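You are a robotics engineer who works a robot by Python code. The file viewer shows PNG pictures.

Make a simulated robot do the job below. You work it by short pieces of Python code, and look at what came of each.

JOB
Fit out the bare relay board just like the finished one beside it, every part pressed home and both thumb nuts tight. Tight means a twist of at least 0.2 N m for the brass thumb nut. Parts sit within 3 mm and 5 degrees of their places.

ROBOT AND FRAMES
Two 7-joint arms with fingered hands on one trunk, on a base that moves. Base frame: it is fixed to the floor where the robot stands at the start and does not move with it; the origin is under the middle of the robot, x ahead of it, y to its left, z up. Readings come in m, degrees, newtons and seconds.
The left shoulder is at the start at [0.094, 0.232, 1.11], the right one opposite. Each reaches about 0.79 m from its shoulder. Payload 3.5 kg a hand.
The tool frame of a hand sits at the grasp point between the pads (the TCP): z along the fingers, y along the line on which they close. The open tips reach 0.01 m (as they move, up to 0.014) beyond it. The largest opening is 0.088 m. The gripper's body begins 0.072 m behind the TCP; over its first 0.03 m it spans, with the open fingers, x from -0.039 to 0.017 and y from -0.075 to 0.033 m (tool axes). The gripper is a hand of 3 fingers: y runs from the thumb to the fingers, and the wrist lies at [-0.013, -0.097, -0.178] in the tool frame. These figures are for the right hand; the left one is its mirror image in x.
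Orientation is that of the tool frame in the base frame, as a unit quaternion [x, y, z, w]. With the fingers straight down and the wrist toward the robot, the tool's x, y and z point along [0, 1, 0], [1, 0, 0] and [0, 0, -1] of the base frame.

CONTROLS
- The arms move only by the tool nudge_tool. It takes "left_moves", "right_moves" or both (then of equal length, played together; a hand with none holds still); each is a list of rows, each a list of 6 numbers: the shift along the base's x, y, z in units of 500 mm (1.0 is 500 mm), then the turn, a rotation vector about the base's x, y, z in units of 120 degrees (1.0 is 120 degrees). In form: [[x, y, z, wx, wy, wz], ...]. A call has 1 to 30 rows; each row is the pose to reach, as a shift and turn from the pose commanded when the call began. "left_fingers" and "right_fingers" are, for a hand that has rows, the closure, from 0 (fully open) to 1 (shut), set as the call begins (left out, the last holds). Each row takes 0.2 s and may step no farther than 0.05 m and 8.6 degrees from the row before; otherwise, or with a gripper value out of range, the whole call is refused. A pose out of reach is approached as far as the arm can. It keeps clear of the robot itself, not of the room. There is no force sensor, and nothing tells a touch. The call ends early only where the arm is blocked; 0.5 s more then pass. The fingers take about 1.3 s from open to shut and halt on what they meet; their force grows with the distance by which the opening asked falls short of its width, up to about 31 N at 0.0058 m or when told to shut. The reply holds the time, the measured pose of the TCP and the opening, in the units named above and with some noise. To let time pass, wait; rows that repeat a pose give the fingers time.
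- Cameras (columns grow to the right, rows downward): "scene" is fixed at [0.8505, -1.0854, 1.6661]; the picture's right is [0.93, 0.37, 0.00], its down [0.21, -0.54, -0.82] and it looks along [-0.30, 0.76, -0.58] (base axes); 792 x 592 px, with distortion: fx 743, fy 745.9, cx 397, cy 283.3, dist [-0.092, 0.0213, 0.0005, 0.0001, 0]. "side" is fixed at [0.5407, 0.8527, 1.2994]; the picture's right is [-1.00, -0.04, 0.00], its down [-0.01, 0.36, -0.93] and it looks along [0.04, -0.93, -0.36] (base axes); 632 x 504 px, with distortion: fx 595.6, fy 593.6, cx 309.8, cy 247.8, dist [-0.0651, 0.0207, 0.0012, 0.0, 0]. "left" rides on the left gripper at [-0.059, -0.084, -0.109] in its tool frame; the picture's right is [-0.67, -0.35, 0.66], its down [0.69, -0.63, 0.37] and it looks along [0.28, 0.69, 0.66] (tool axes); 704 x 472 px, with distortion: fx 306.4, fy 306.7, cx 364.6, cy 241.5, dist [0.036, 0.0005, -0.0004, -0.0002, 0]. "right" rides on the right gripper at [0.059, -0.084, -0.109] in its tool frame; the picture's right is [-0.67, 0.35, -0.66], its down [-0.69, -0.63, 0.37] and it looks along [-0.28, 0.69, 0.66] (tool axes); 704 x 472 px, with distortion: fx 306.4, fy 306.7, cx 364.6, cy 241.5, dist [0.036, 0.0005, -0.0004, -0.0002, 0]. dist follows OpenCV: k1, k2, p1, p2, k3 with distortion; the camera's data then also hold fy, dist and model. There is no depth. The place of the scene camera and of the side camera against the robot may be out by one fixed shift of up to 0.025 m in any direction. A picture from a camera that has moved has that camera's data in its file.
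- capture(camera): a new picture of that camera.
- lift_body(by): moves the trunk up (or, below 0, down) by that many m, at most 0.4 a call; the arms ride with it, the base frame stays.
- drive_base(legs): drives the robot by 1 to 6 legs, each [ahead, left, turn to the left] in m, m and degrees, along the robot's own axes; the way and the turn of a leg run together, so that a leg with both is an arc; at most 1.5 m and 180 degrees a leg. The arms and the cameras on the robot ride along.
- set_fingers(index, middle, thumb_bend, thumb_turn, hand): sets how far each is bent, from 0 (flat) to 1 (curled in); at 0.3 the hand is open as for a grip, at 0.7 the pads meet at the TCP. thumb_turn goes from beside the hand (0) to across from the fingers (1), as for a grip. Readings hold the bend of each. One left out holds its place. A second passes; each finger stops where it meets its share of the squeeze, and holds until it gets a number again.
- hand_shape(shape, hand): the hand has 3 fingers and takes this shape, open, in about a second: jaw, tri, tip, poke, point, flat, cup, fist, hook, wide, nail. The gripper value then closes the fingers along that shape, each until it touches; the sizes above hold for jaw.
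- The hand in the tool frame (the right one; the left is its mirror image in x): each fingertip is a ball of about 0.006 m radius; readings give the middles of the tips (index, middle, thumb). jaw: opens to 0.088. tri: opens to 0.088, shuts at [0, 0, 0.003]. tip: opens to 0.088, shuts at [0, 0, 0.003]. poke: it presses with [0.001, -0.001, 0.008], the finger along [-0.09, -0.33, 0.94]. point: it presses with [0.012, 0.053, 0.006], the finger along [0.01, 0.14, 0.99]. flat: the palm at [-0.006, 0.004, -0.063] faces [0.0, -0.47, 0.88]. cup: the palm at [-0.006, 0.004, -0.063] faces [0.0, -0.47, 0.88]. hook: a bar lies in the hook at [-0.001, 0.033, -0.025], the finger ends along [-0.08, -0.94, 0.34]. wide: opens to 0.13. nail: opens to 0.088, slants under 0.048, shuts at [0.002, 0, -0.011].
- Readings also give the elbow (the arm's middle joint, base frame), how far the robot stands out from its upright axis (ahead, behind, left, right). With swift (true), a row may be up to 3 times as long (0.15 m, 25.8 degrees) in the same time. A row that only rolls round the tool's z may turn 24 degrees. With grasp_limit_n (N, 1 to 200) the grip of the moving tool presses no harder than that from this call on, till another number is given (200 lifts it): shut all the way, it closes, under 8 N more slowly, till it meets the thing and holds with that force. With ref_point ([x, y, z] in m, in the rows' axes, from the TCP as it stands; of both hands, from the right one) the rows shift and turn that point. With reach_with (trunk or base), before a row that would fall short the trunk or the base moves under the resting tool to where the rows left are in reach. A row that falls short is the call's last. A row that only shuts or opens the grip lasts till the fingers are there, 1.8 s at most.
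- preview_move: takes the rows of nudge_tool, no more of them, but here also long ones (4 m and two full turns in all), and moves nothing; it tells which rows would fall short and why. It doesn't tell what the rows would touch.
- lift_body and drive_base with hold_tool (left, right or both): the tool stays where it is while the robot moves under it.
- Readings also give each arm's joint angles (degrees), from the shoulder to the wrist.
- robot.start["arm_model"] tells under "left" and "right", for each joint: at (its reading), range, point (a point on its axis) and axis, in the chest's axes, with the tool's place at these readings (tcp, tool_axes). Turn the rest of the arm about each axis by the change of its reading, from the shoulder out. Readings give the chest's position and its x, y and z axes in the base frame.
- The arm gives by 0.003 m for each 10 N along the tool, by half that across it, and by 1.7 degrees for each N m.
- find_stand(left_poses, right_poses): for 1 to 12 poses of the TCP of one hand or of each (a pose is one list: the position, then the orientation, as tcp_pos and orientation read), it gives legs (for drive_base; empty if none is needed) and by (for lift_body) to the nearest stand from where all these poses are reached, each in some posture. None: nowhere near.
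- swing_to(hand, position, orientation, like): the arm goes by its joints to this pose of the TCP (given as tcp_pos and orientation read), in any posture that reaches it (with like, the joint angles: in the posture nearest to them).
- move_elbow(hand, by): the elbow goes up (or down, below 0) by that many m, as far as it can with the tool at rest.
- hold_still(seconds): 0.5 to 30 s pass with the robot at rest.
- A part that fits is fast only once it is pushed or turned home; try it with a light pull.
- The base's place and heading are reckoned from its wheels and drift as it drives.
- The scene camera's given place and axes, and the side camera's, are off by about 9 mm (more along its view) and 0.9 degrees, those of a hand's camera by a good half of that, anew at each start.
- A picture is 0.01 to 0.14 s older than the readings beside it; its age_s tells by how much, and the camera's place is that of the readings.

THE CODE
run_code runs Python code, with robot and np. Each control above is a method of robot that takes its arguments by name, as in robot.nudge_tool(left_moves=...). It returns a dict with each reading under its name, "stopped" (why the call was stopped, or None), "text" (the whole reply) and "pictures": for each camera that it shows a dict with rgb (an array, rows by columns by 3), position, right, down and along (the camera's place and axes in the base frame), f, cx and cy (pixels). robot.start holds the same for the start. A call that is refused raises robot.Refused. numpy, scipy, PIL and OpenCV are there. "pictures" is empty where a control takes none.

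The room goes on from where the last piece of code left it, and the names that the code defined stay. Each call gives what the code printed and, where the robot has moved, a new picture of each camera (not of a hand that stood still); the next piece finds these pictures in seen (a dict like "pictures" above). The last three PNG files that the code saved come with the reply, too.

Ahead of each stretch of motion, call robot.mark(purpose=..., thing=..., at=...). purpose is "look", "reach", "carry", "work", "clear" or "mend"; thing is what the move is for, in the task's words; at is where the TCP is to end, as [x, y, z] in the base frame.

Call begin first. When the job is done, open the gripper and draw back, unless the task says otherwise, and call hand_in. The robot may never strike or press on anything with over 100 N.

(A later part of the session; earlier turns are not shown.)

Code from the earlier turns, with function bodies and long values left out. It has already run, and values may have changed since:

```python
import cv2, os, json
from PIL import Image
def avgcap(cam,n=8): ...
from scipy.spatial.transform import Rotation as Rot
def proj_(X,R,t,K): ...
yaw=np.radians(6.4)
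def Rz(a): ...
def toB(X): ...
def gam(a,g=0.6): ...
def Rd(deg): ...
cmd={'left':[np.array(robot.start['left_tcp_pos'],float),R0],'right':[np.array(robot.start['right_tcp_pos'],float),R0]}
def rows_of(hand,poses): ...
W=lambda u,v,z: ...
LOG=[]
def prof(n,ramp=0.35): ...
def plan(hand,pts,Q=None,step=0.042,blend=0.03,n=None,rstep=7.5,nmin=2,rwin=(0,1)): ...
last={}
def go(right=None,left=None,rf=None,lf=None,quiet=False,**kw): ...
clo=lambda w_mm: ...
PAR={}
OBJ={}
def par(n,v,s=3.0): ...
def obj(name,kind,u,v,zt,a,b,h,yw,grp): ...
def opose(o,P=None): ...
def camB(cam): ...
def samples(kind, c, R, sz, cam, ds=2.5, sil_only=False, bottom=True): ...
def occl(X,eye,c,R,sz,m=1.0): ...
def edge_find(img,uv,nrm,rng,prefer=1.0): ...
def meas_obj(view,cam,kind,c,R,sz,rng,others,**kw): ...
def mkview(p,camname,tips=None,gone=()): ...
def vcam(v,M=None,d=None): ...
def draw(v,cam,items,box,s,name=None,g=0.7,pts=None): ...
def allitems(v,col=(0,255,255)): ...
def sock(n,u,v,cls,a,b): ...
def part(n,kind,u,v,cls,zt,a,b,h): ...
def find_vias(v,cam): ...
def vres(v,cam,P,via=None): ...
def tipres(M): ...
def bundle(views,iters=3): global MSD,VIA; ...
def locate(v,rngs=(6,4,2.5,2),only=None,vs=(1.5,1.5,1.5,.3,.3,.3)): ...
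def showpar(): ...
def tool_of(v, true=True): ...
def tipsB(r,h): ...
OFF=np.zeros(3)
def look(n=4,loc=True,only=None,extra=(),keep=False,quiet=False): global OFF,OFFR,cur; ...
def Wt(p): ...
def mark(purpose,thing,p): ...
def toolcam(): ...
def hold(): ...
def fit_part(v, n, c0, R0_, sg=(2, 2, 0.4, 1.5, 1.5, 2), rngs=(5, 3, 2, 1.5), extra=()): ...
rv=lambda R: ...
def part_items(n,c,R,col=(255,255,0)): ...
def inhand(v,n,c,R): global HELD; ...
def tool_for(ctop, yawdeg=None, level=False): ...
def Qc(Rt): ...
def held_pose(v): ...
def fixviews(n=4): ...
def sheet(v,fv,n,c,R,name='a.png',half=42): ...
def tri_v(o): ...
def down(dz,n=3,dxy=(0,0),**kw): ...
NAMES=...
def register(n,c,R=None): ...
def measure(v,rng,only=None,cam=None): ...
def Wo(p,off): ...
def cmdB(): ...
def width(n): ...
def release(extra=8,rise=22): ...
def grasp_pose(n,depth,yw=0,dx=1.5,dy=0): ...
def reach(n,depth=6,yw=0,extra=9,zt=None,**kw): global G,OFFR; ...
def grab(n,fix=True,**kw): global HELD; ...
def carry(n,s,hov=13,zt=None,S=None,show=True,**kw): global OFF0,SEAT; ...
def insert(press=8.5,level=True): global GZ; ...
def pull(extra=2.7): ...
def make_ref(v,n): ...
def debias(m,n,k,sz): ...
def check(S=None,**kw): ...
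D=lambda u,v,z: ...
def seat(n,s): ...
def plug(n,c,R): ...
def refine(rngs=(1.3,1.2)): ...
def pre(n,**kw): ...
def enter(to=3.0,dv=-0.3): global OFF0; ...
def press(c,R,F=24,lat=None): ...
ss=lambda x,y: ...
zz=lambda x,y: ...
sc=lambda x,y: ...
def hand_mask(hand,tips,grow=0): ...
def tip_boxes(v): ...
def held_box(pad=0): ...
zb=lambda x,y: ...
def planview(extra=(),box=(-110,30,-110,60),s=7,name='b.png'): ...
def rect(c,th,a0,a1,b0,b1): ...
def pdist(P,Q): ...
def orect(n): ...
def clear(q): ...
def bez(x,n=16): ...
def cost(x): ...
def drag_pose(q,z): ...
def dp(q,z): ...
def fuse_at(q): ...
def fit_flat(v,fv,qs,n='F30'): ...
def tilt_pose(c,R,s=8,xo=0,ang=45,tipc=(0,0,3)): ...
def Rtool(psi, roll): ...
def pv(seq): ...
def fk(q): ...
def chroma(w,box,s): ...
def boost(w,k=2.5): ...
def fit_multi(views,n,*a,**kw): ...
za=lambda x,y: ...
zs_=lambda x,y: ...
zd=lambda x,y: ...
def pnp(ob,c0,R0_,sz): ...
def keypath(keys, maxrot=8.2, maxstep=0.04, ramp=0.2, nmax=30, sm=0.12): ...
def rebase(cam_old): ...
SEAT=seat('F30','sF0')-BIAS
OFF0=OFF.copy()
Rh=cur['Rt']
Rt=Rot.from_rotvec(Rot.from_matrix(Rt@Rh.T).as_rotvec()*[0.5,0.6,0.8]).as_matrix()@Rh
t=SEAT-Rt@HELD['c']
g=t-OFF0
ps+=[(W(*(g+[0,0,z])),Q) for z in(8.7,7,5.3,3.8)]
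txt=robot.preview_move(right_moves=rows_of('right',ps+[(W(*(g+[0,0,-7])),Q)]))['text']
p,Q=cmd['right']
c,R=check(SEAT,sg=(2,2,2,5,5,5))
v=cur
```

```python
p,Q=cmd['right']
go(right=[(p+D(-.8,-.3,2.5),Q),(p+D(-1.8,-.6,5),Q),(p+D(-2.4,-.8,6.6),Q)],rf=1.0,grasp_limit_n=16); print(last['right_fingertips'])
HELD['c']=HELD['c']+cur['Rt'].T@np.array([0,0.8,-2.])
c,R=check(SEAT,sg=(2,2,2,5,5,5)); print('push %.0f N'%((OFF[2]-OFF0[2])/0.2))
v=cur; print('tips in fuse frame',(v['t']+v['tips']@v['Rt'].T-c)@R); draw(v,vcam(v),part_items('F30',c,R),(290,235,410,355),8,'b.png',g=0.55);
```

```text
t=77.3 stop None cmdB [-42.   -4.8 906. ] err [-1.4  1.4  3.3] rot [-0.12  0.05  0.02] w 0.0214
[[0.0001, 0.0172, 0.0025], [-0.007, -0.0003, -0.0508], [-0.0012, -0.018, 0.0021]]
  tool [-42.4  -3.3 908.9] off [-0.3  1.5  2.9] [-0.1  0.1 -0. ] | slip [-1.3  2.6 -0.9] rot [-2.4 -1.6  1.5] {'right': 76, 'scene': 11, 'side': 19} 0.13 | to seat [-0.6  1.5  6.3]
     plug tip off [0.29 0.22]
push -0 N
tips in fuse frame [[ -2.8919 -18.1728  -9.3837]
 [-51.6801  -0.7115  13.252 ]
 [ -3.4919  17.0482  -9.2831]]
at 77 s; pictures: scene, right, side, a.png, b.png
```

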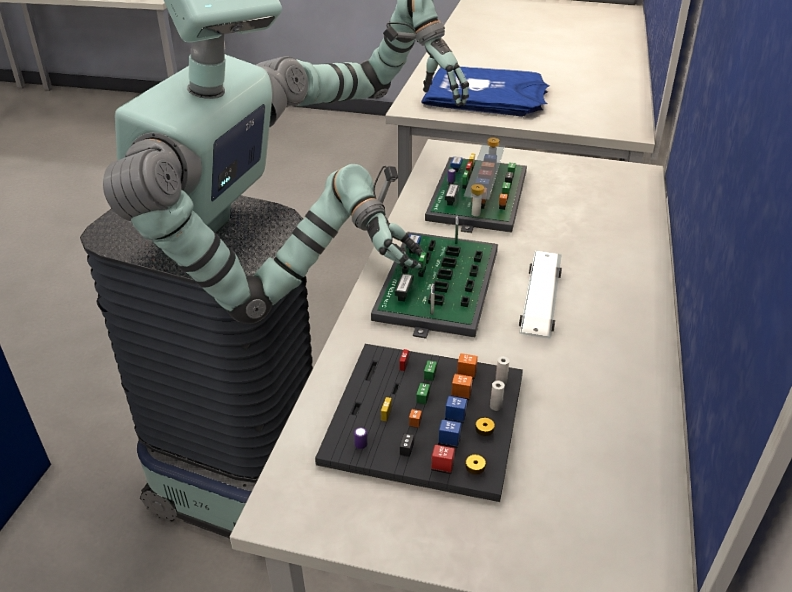

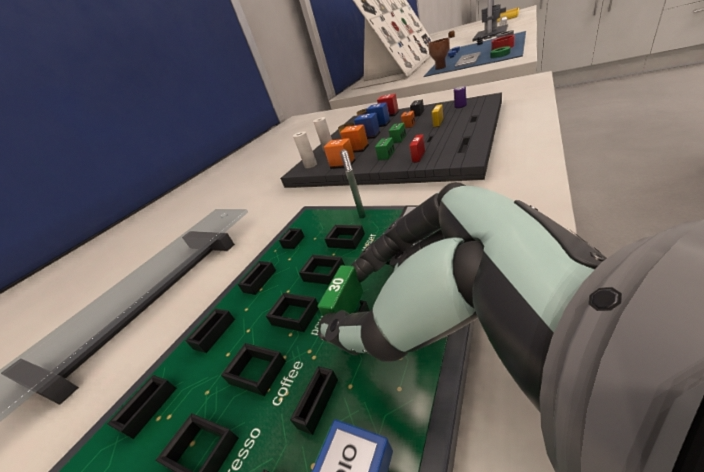

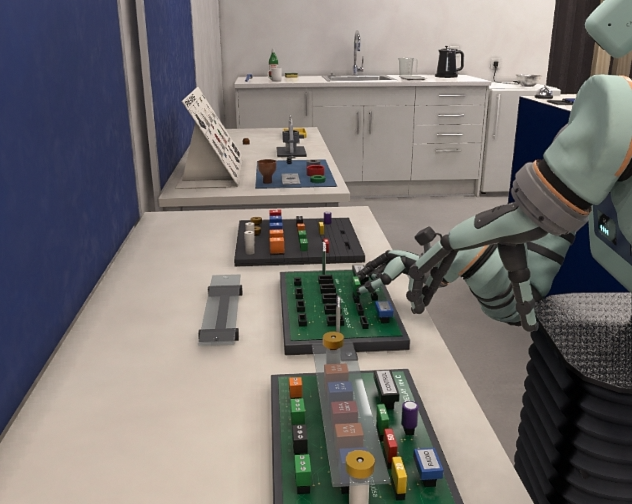

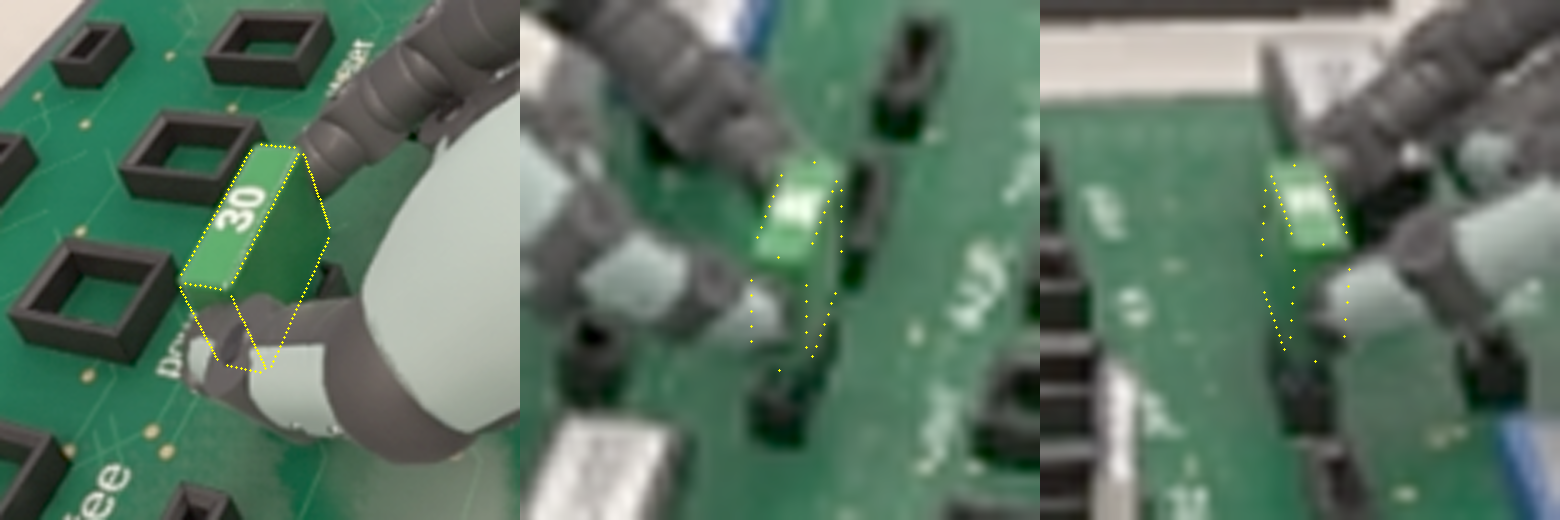

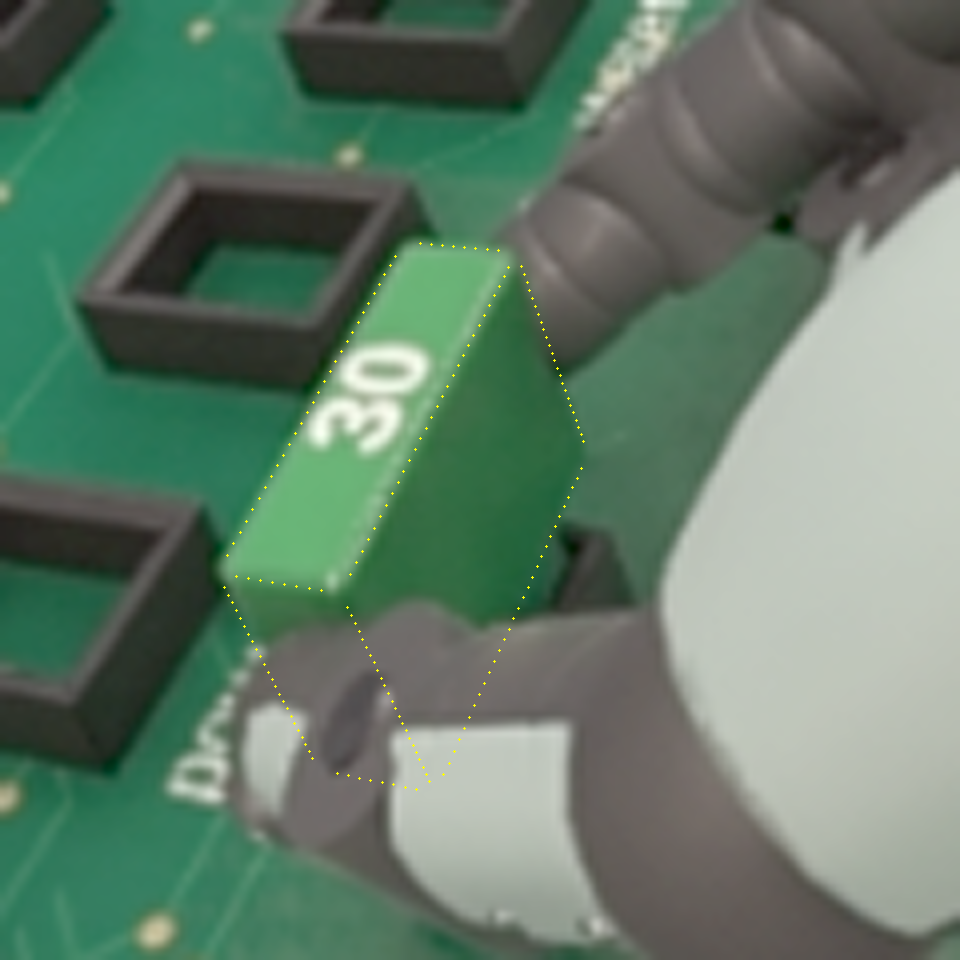

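```python
p,Q=cmd['right']
go(right=[(p+D(.4,0,-1),Q),(p+D(.9,0,-2.2),Q),(p+D(1.3,0.2,-3.4),Q)]); print(last['right_fingertips'])
HELD['c']=HELD['c']+cur['Rt'].T@np.array([0,-1,1.]); HELD['R']=cur['Rt'].T@Rot.from_rotvec([np.radians(2),0,0]).as_matrix()@cur['Rt']@HELD['R']
c,R=check(SEAT,sg=(2,2,2,5,5,5)); print('push %.0f N'%((OFF[2]-OFF0[2])/0.2))
v=cur; print('tips in fuse frame',(v['t']+v['tips']@v['Rt'].T-c)@R); draw(v,vcam(v),part_items('F30',c,R),(290,235,410,355),8,'b.png',g=0.55);
```

```text
t=78.4 stop None cmdB [-40.7  -4.6 902.6] err [-1.2  0.7  5.3] rot [-0.13 -0.05  0.01] w 0.024
[[0.0002, 0.0196, 0.0044], [-0.007, -0.0003, -0.0508], [0.0022, -0.016, 0.0018]]
  tool [-41.4  -3.2 906.8] off [-0.7  1.3  4.2] [-0.1 -0.1 -0. ] | slip [ 1.2 -1.4  0.7] rot [ 1.8  1.7 -0.8] {'right': 73, 'scene': 13, 'side': 14} 0.14 | to seat [ 1.6 -0.8  6. ]
     plug tip off [0.72 0.09]
push 6 N
tips in fuse frame [[ -1.0184 -18.9816 -10.7092]
 [-53.5385   0.3299   8.3588]
 [ -3.3701  16.6664  -9.3651]]
at 78 s; pictures: scene, side, a.png, b.png
```

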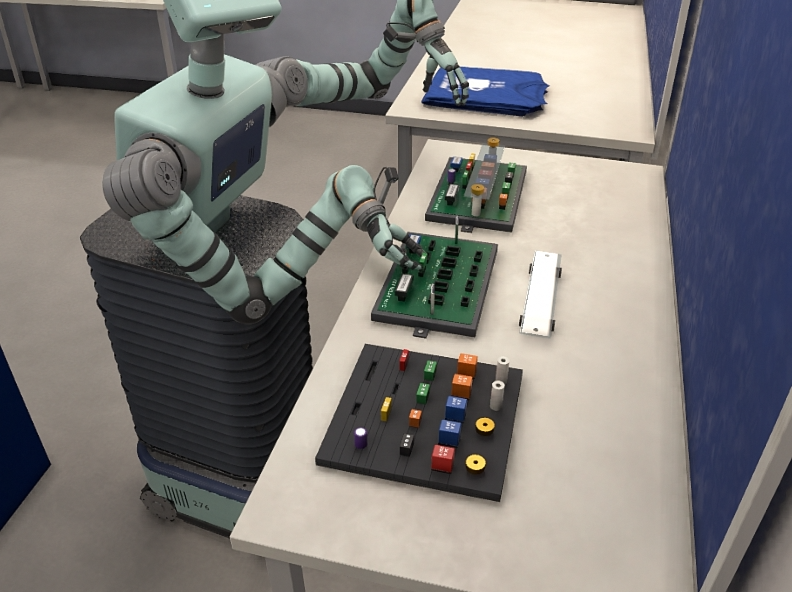

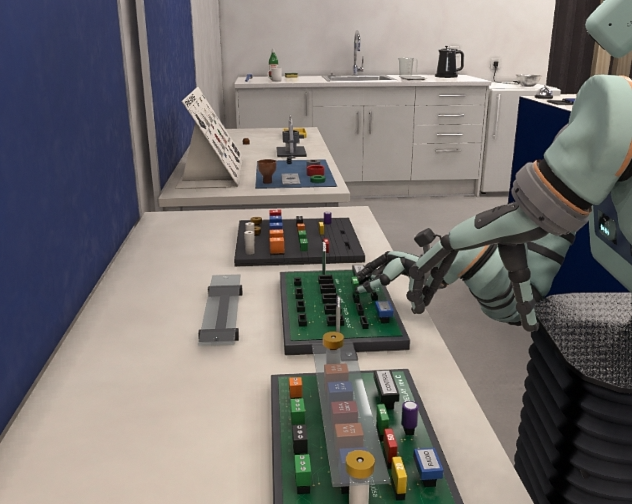

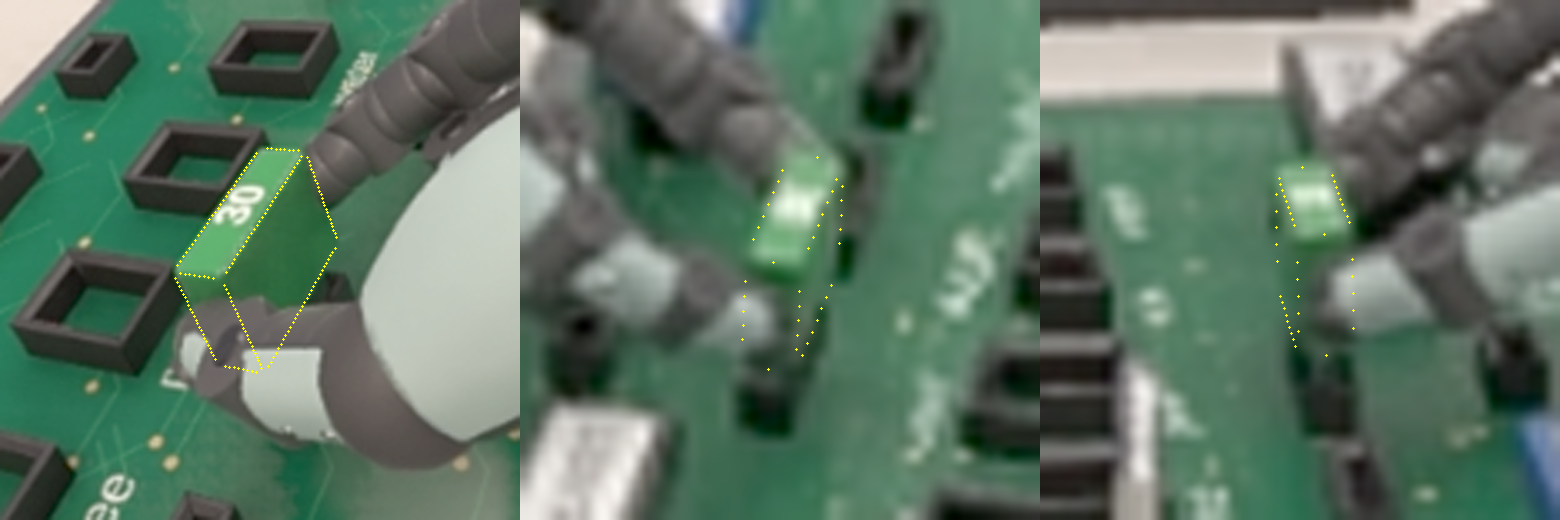

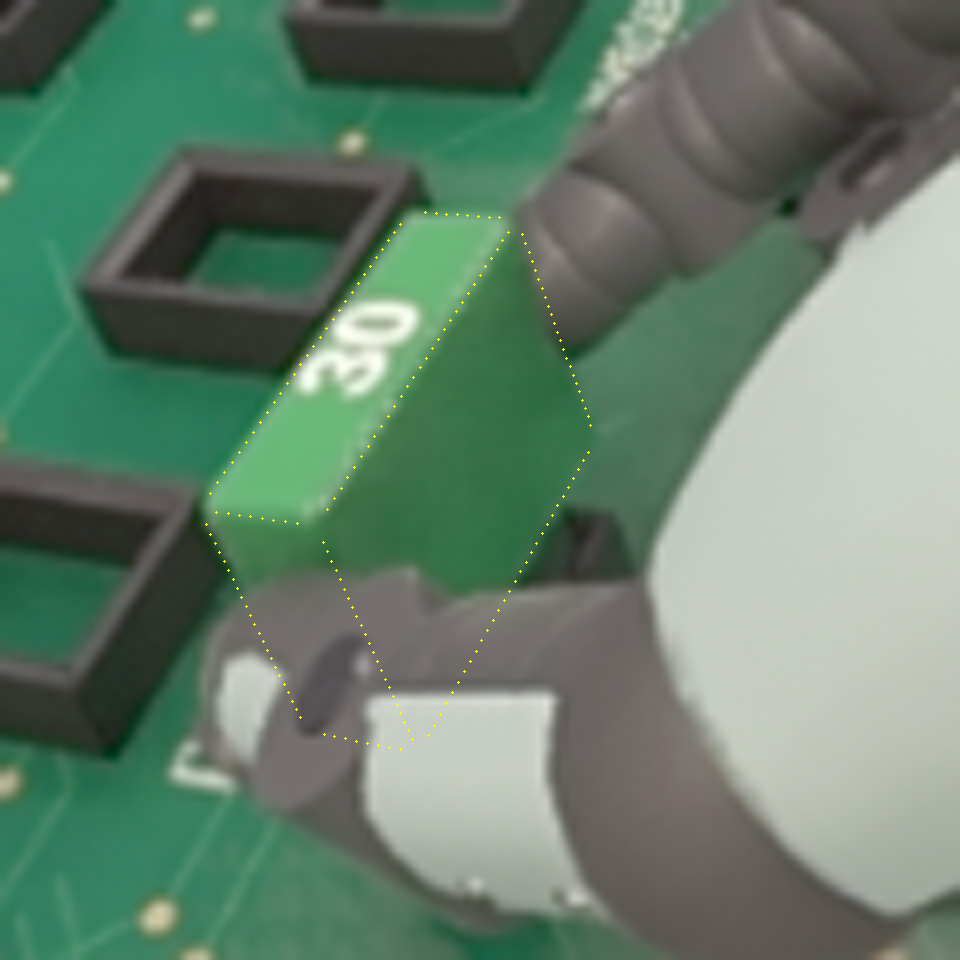

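```python
c,R=check(SEAT,upd=False)
print(last['right_fingertips'], last['right_grip_width'], SEAT, cmdB())
Image.fromarray(gam(cur['rgb'],0.7) if False else cur['rgb']).resize((1408,944),Image.BICUBIC).save('b.png')
Image.fromarray(avgcap('scene',4)['rgb']).resize((1584,1184),Image.BICUBIC).save('c.png')
```

```text
tool [-41.4  -3.2 906.8] off [-0.7  1.3  4.2] [-0.1 -0.1 -0. ] | slip [ 0. -0. -0.] rot [ 1.8  1.7 -0.8] {'right': 73, 'scene': 12, 'side': 14} 0.13 | to seat [ 1.6 -0.9  5.9]
     plug tip off [0.78 0.1 ]
[[0.0002, 0.0196, 0.0044], [-0.007, -0.0003, -0.0508], [0.0022, -0.016, 0.0018]] 0.024 [-37.1978  -3.3357 910.382 ] [-40.7155  -4.5782 902.6119]
at 78 s; pictures: a.png, b.png, c.png
```

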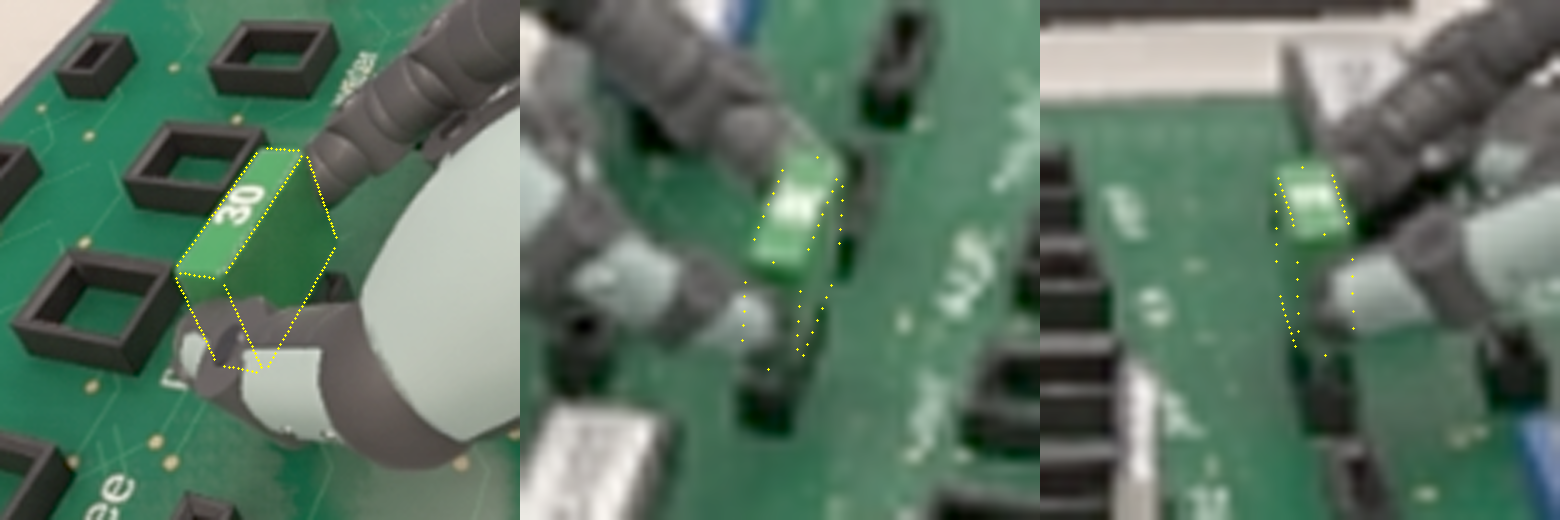

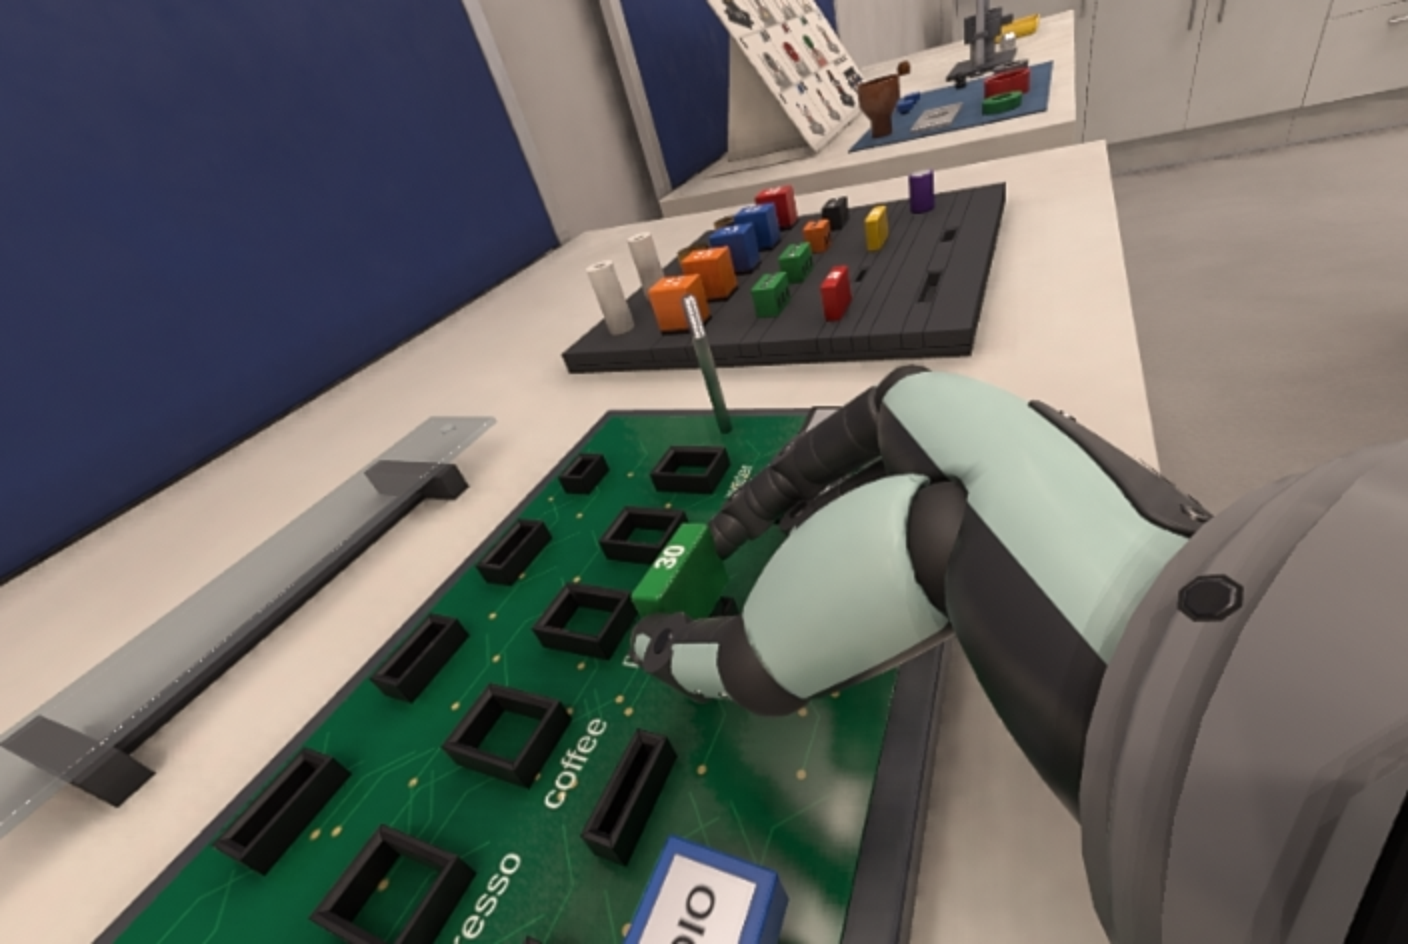

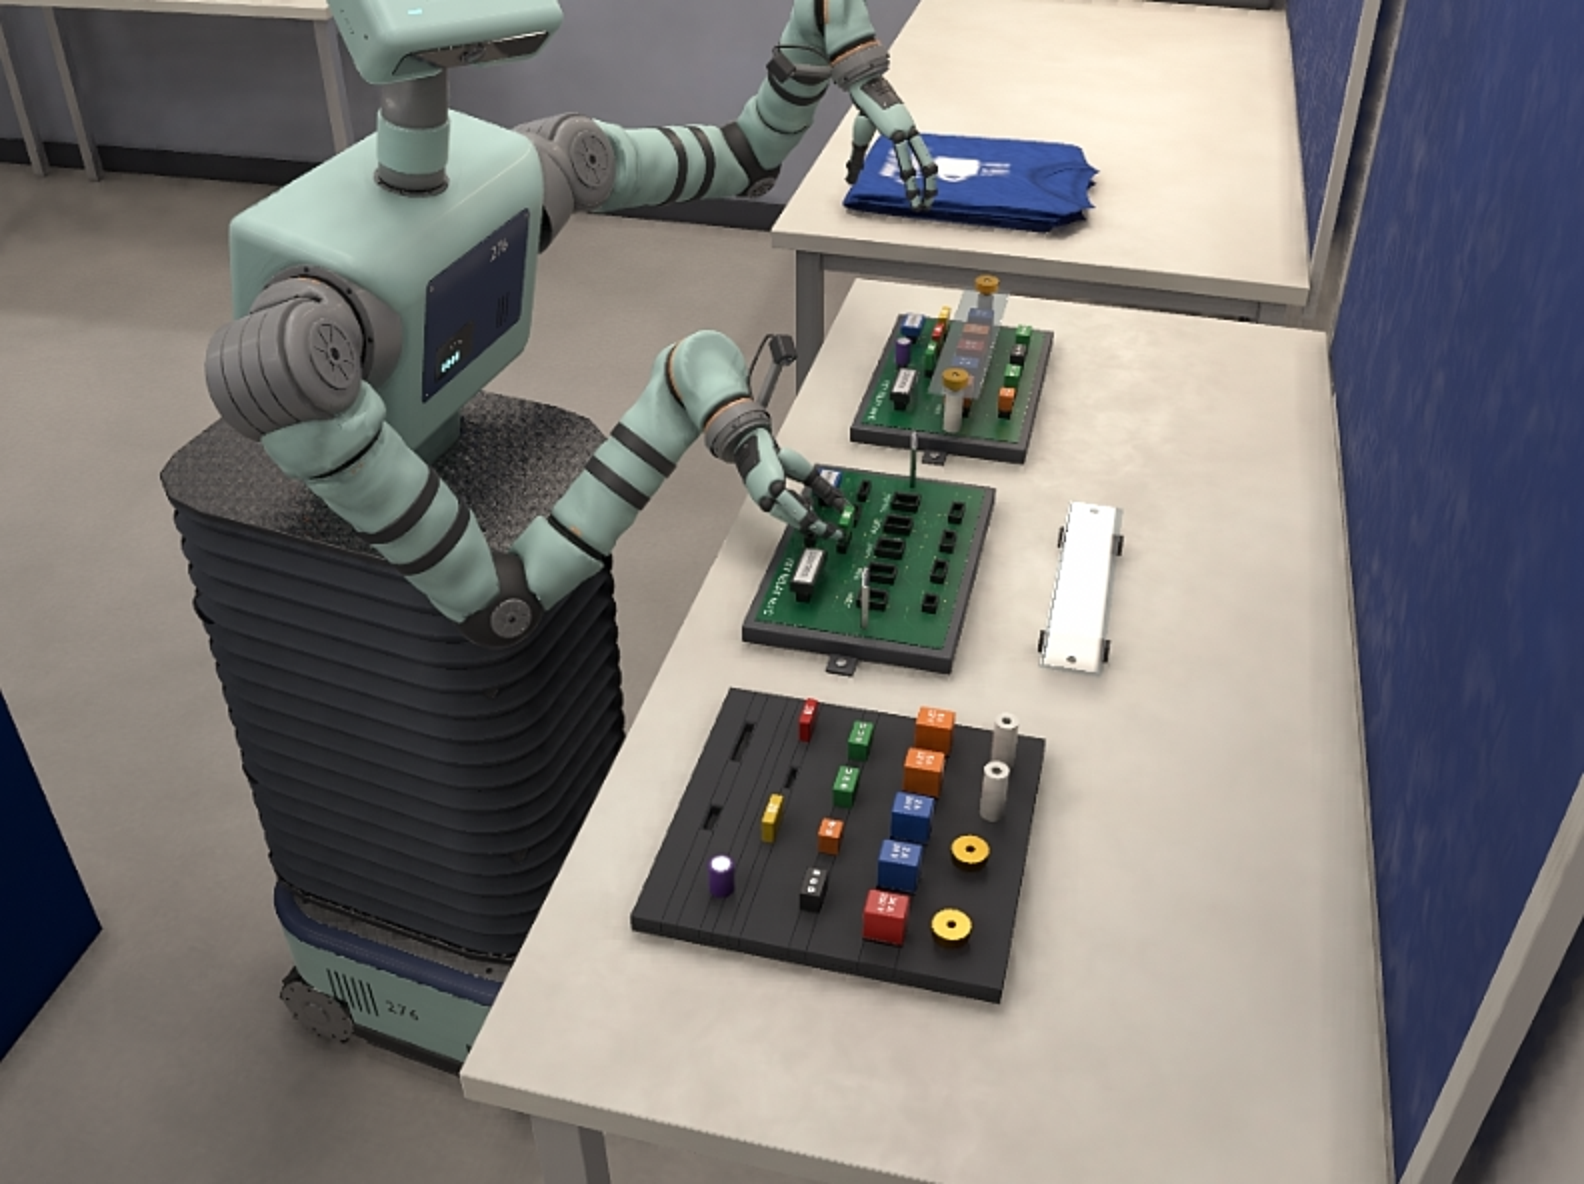

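```python
mark('work',NAMES['F30'],cur['t']+[-1.5,0.7,-6])
p,Q=cmd['right']
def rotB(ru,rv_,rz=0): return Rot.from_rotvec(Rz(yaw)@np.radians([ru,rv_,rz]))
Q1=rotB(-2.5,-1.0,0.6)*Q
ps=[(p+D(-0.6,0.3,2.2),rotB(-1,-0.4,0.2)*Q),(p+D(-1.7,0.6,3.0),Q1),(p+D(-1.7,0.6,2.0),Q1),(p+D(-1.5,0.6,0.3),Q1),(p+D(-1.3,0.6,-1.0),Q1)]
print(robot.preview_move(right_moves=rows_of('right',ps))['text'].split('\n')[0])
go(right=ps)
c,R=check(SEAT); print(last['right_fingertips'],last['right_joints'] if 'right_joints' in last else [k for k in last])
```

```text
every row is in reach
t=79.9 stop None cmdB [-42.   -4.  901.6] err [-0.4  1.6  4.8] rot [-0.16  0.19 -0.16] w 0.0243
  tool [-43.1  -2.4 905.9] off [-1.1  1.6  4.3] [-0.1  0.3 -0.2] | slip [-0.4  0.1  1. ] rot [-0.3 -2.1  0.6] {'right': 77, 'scene': 12, 'side': 16} 0.12 | to seat [-0.6  0.5  6.1]
     plug tip off [0.53 0.37]
[[0.001, 0.0187, 0.0031], [-0.007, -0.0003, -0.0508], [0.0022, -0.016, 0.0018]] ['stopped', 'text', 'time_s', 'left_tcp_pos', 'left_orientation', 'left_grip_width', 'left_shape', 'left_bend', 'left_fingertips', 'left_joint angles', 'left_elbow', 'right_tcp_pos', 'right_orientation', 'right_grip_width', 'right_shape', 'right_bend', 'right_fingertips', 'right_joint angles', 'right_elbow', "right joints allow a turn about the tool's z of", 'trunk travel left (down, up)', 'robot x, y, heading', 'stands out', 'chest position', 'chest axes', 'pictures']
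at 80 s; pictures: scene, side, a.png
```

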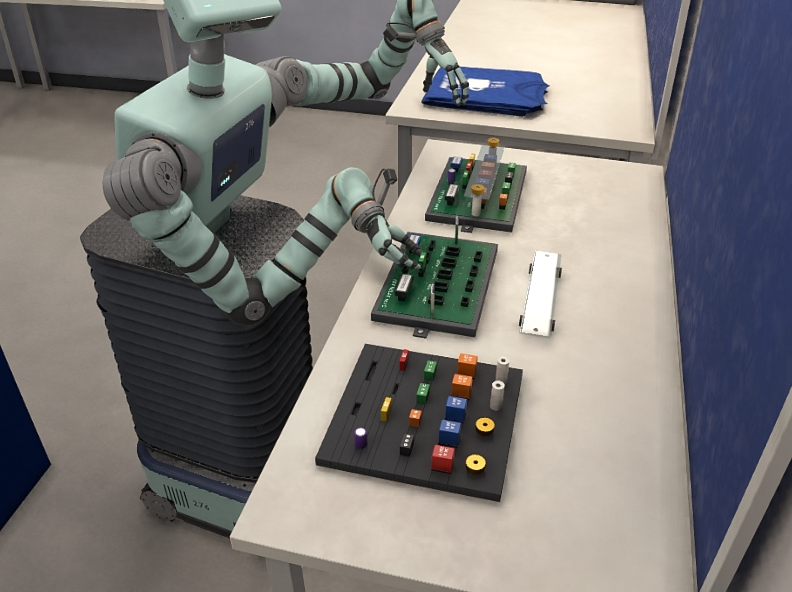

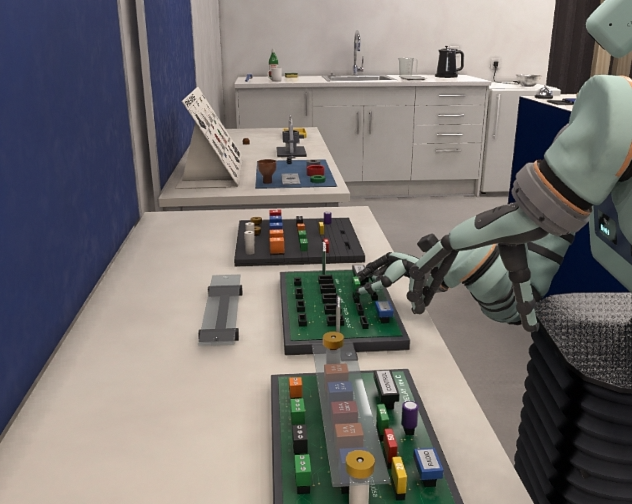

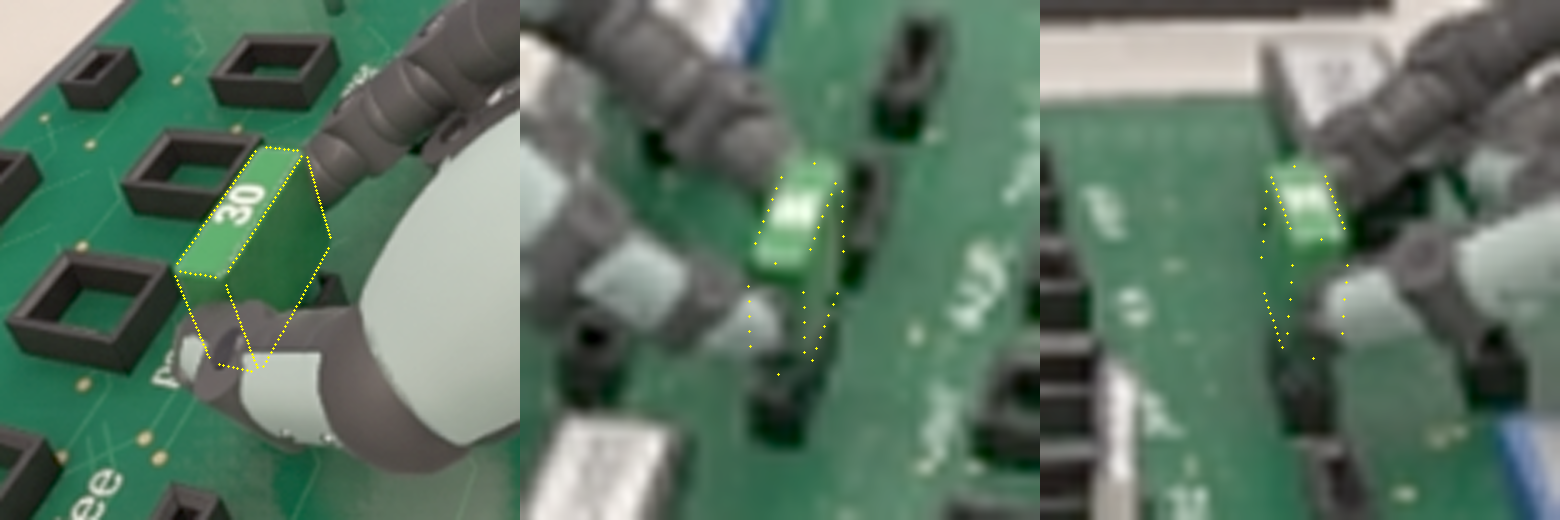

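```python
for L in LOG[-10:]:
    r=L['r']; print(round(r['time_s'],1),np.round(toB(L['cmd'][0])[0]*1000,1),np.round(L['e'],1),np.round(L['er'],1),(np.array(r['right_fingertips'])*1000)[[0,2]].tolist(),r['right_bend'])
fv=fixviews(16)
cam=vcam(cur); print('cam',np.round(cam[1],1))
v=cur
ims=[]
for w in [v]+fv:
    cm=vcam(w); ctr=SEAT-[0,0,18]; q=proj_(ctr,*cm)[0]; hp=int(22*cm[2][0]/((ctr-cm[1])@cm[0][2]))
    x0,y0=int(q[0]-hp),int(q[1]-hp)
    ims.append(cv2.resize(gam(w['rgb'],0.5)[y0:y0+2*hp,x0:x0+2*hp],(600,600),interpolation=cv2.INTER_CUBIC))
Image.fromarray(np.hstack(ims)).save('b.png')
print({k:round(PAR[k],2) for k in PAR if k.startswith('sF') or k.startswith('F') })
print({k:o for k,o in OBJ.items() if k.startswith('sF0')})
print(last['left_tcp_pos'],last['left_orientation'],last['left_joint angles'])
```

```text
65.6 [-76.3 -30.6 885.3] [0.2 1.2 3.5] [ 0.2 -0.4 -0.2] [[-0.8, 23.0, 3.1], [0.0, -24.0, 1.9]] [0.54, 0.93, 0.53, 1.0]
66.7 [-76.3 -30.6 885.3] [-0.2  2.   5.2] [ 0.2 -0.4 -0.2] [[-1.3, 20.299999999999997, 3.5], [0.3, -16.7, 1.3]] [0.56, 0.94, 0.59, 1.0]
67.9 [-77.5 -29.  902.3] [-0.8  2.1  4. ] [ 0.1 -0.  -0.1] [[-1.0, 18.4, 1.7], [0.4, -18.700000000000003, 2.6]] [0.58, 1.0, 0.59, 1.0]
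72.8 [-42.7  -4.4 915.1] [-0.2  1.4  2.5] [-0.2 -0.1 -0.2] [[-0.2, 19.3, 3.5], [1.5, -18.4, 2.9]] [0.57, 0.99, 0.6, 1.0]
74.5 [-42.7  -4.6 903.9] [-0.8  2.4  3.1] [-0.1 -0.1  0. ] [[-0.1, 19.2, 4.0], [2.6, -18.0, 1.8]] [0.57, 0.99, 0.58, 1.0]
75.4 [-41.   -5.  902.6] [-2.3  0.7  4.4] [-0.1 -0.2  0. ] [[-1.1, 18.0, 3.5], [1.8, -17.0, 2.5]] [0.58, 1.0, 0.59, 1.0]
76.3 [-39.6  -4.  899.4] [-2.4  0.8  5.9] [-0.2 -0.2 -0.1] [[-1.0, 18.599999999999998, 4.0], [2.1, -16.2, 2.1]] [0.57, 1.0, 0.59, 1.0]
77.3 [-42.   -4.8 906. ] [-1.4  1.4  3.3] [-0.1  0.   0. ] [[0.1, 17.2, 2.5], [-1.2, -18.0, 2.1]] [0.59, 1.0, 0.6, 1.0]
78.4 [-40.7  -4.6 902.6] [-1.2  0.7  5.3] [-0.1 -0.1  0. ] [[0.2, 19.599999999999998, 4.4], [2.2, -16.0, 1.8]] [0.58, 1.0, 0.59, 1.0]
79.9 [-42.   -4.  901.6] [-0.4  1.6  4.8] [-0.2  0.2 -0.2] [[1.0, 18.700000000000003, 3.1], [2.2, -16.0, 1.8]] [0.58, 1.0, 0.59, 1.0]
cam [-121.7   91.9 1011.8]
{'sF0.u': np.float64(-37.2), 'sF0.v': np.float64(-3.34), 'sF.a': np.float64(8.64), 'sF.b': np.float64(25.45), 'sF1.u': np.float64(-37.33), 'sF1.v': np.float64(40.75), 'sF2.u': np.float64(-37.49), 'sF2.v': np.float64(84.69), 'F50.u': np.float64(-10.53), 'F50.v': np.float64(-248.22), 'F.z': np.float64(896.51), 'F.a': np.float64(8.62), 'F.b': np.float64(28.38), 'F.h': np.float64(20.47), 'F50.yaw': np.float64(0.63), 'F30.u': np.float64(-10.58), 'F30.v': np.float64(-303.32), 'F30.yaw': np.float64(0.37), 'F20.u': np.float64(-10.2), 'F20.v': np.float64(-358.33), 'F20.yaw': np.float64(0.58)}
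{'sF0': {'kind': 'sock', 'u': 'sF0.u', 'v': 'sF0.v', 'zt': 'zs', 'a': 'sF.a', 'b': 'sF.b', 'h': 'hs', 'yaw': 'byaw', 'grp': 'board'}}
[0.4176, 0.3627, 1.0611] [0.843, 0.538, 0.001, 0.003] [33.8, 69.2, 28.3, 121.0, 137.0, -134.2, 62.0]
at 80 s; pictures: b.png
```

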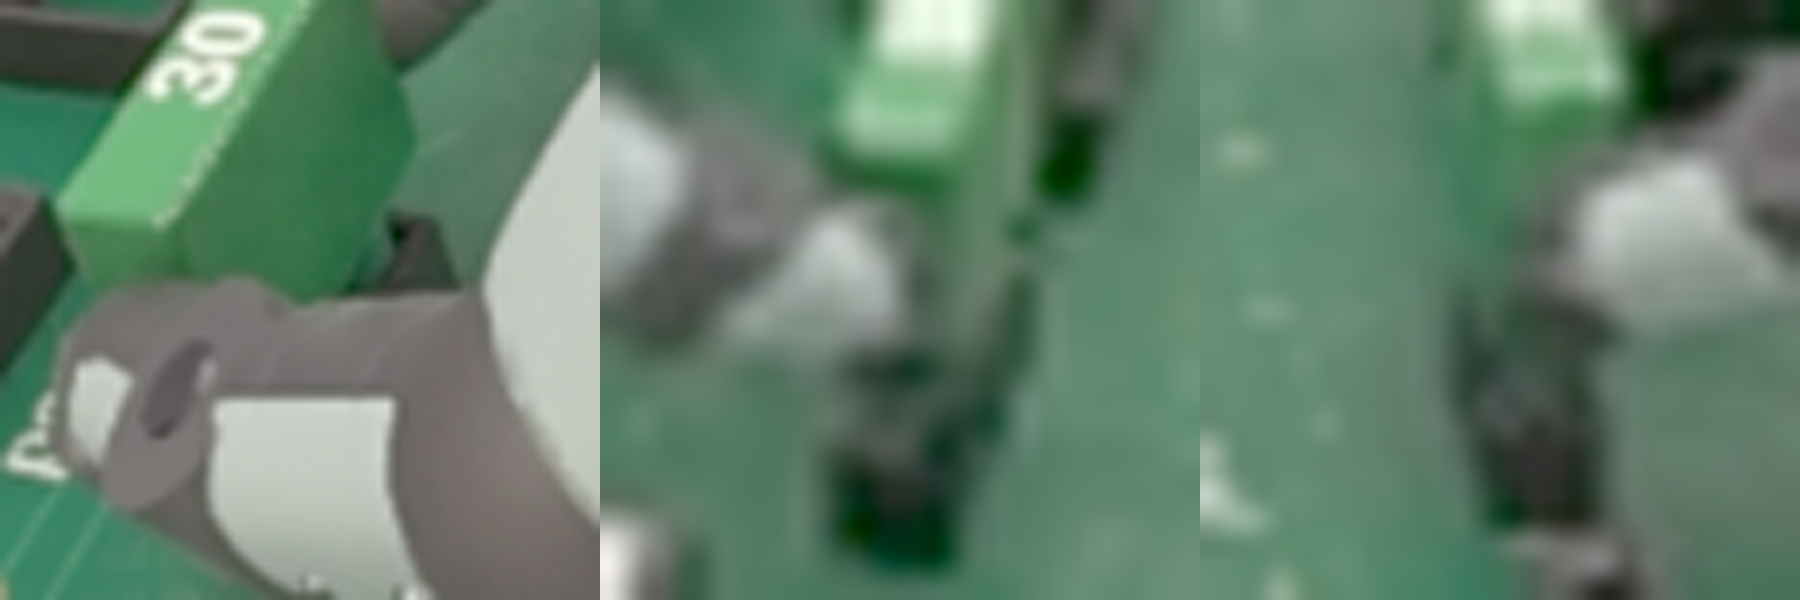

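```python
p=avgcap('right',24); v=cur; cm=vcam(v)
def boxlines(c,R,sz):
    P=np.array([c+R@(np.array([a,b,h])*sz) for h in(0,-1) for a,b in((-.5,-.5),(.5,-.5),(.5,.5),(-.5,.5))])
    E=[(i,(i+1)%4) for i in range(4)]+[(4+i,4+(i+1)%4) for i in range(4)]+[(i,i+4) for i in range(4)]
    return [(P[a],P[b]) for a,b in E]
def overlay(img,cm,ctr,half,boxes,size=780,g=0.5):
    q=proj_(np.array(ctr,float),*cm)[0]; hp=int(half*cm[2][0]/((ctr-cm[1])@cm[0][2])); x0,y0=int(q[0]-hp),int(q[1]-hp); s=size/(2*hp)
    M=np.array([[s,0,-x0*s+(s-1)/2],[0,s,-y0*s+(s-1)/2]]); im=cv2.warpAffine(gam(img,g),M,(size,size),flags=cv2.INTER_CUBIC); raw=im.copy()
    for (c,R,sz,col) in boxes:
        for a,b in boxlines(np.array(c,float),R,np.array(sz,float)):
            uv=proj_(np.linspace(a,b,2),*cm); uv=(uv-[x0,y0])*s+(s-1)/2
            cv2.line(im,tuple((uv[0]*16).astype(int)),tuple((uv[1]*16).astype(int)),col,1,cv2.LINE_AA,4)
    return raw,im
cs=np.array([PAR['sF0.u'],PAR['sF0.v'],PAR['zs']]); Rb=Rz(np.radians(PAR['byaw']))
raw,im=overlay(p['rgb'],cm,cs+[0,-6,3],16,[(c,R,(8.62,28.4,20.5),(255,255,0)),(c-R[:,2]*20.5,R,(3.5,20,9),(255,0,0)),(cs,Rb,(8.64,25.45,9),(0,255,255))])
Image.fromarray(np.hstack([raw,im])).save('b.png')
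cs1=np.array([PAR['sF1.u'],PAR['sF1.v'],PAR['zs']])
raw,im=overlay(p['rgb'],cm,cs1+[0,0,-3],18,[(cs1,Rb,(8.64,25.45,9),(0,255,255)),(cs1-[0,0,2],Rb,(4.2,21,0),(255,0,0))],g=0.4)
Image.fromarray(np.hstack([raw,im])).save('c.png')
```

```text
at 80 s; pictures: b.png, c.png
```

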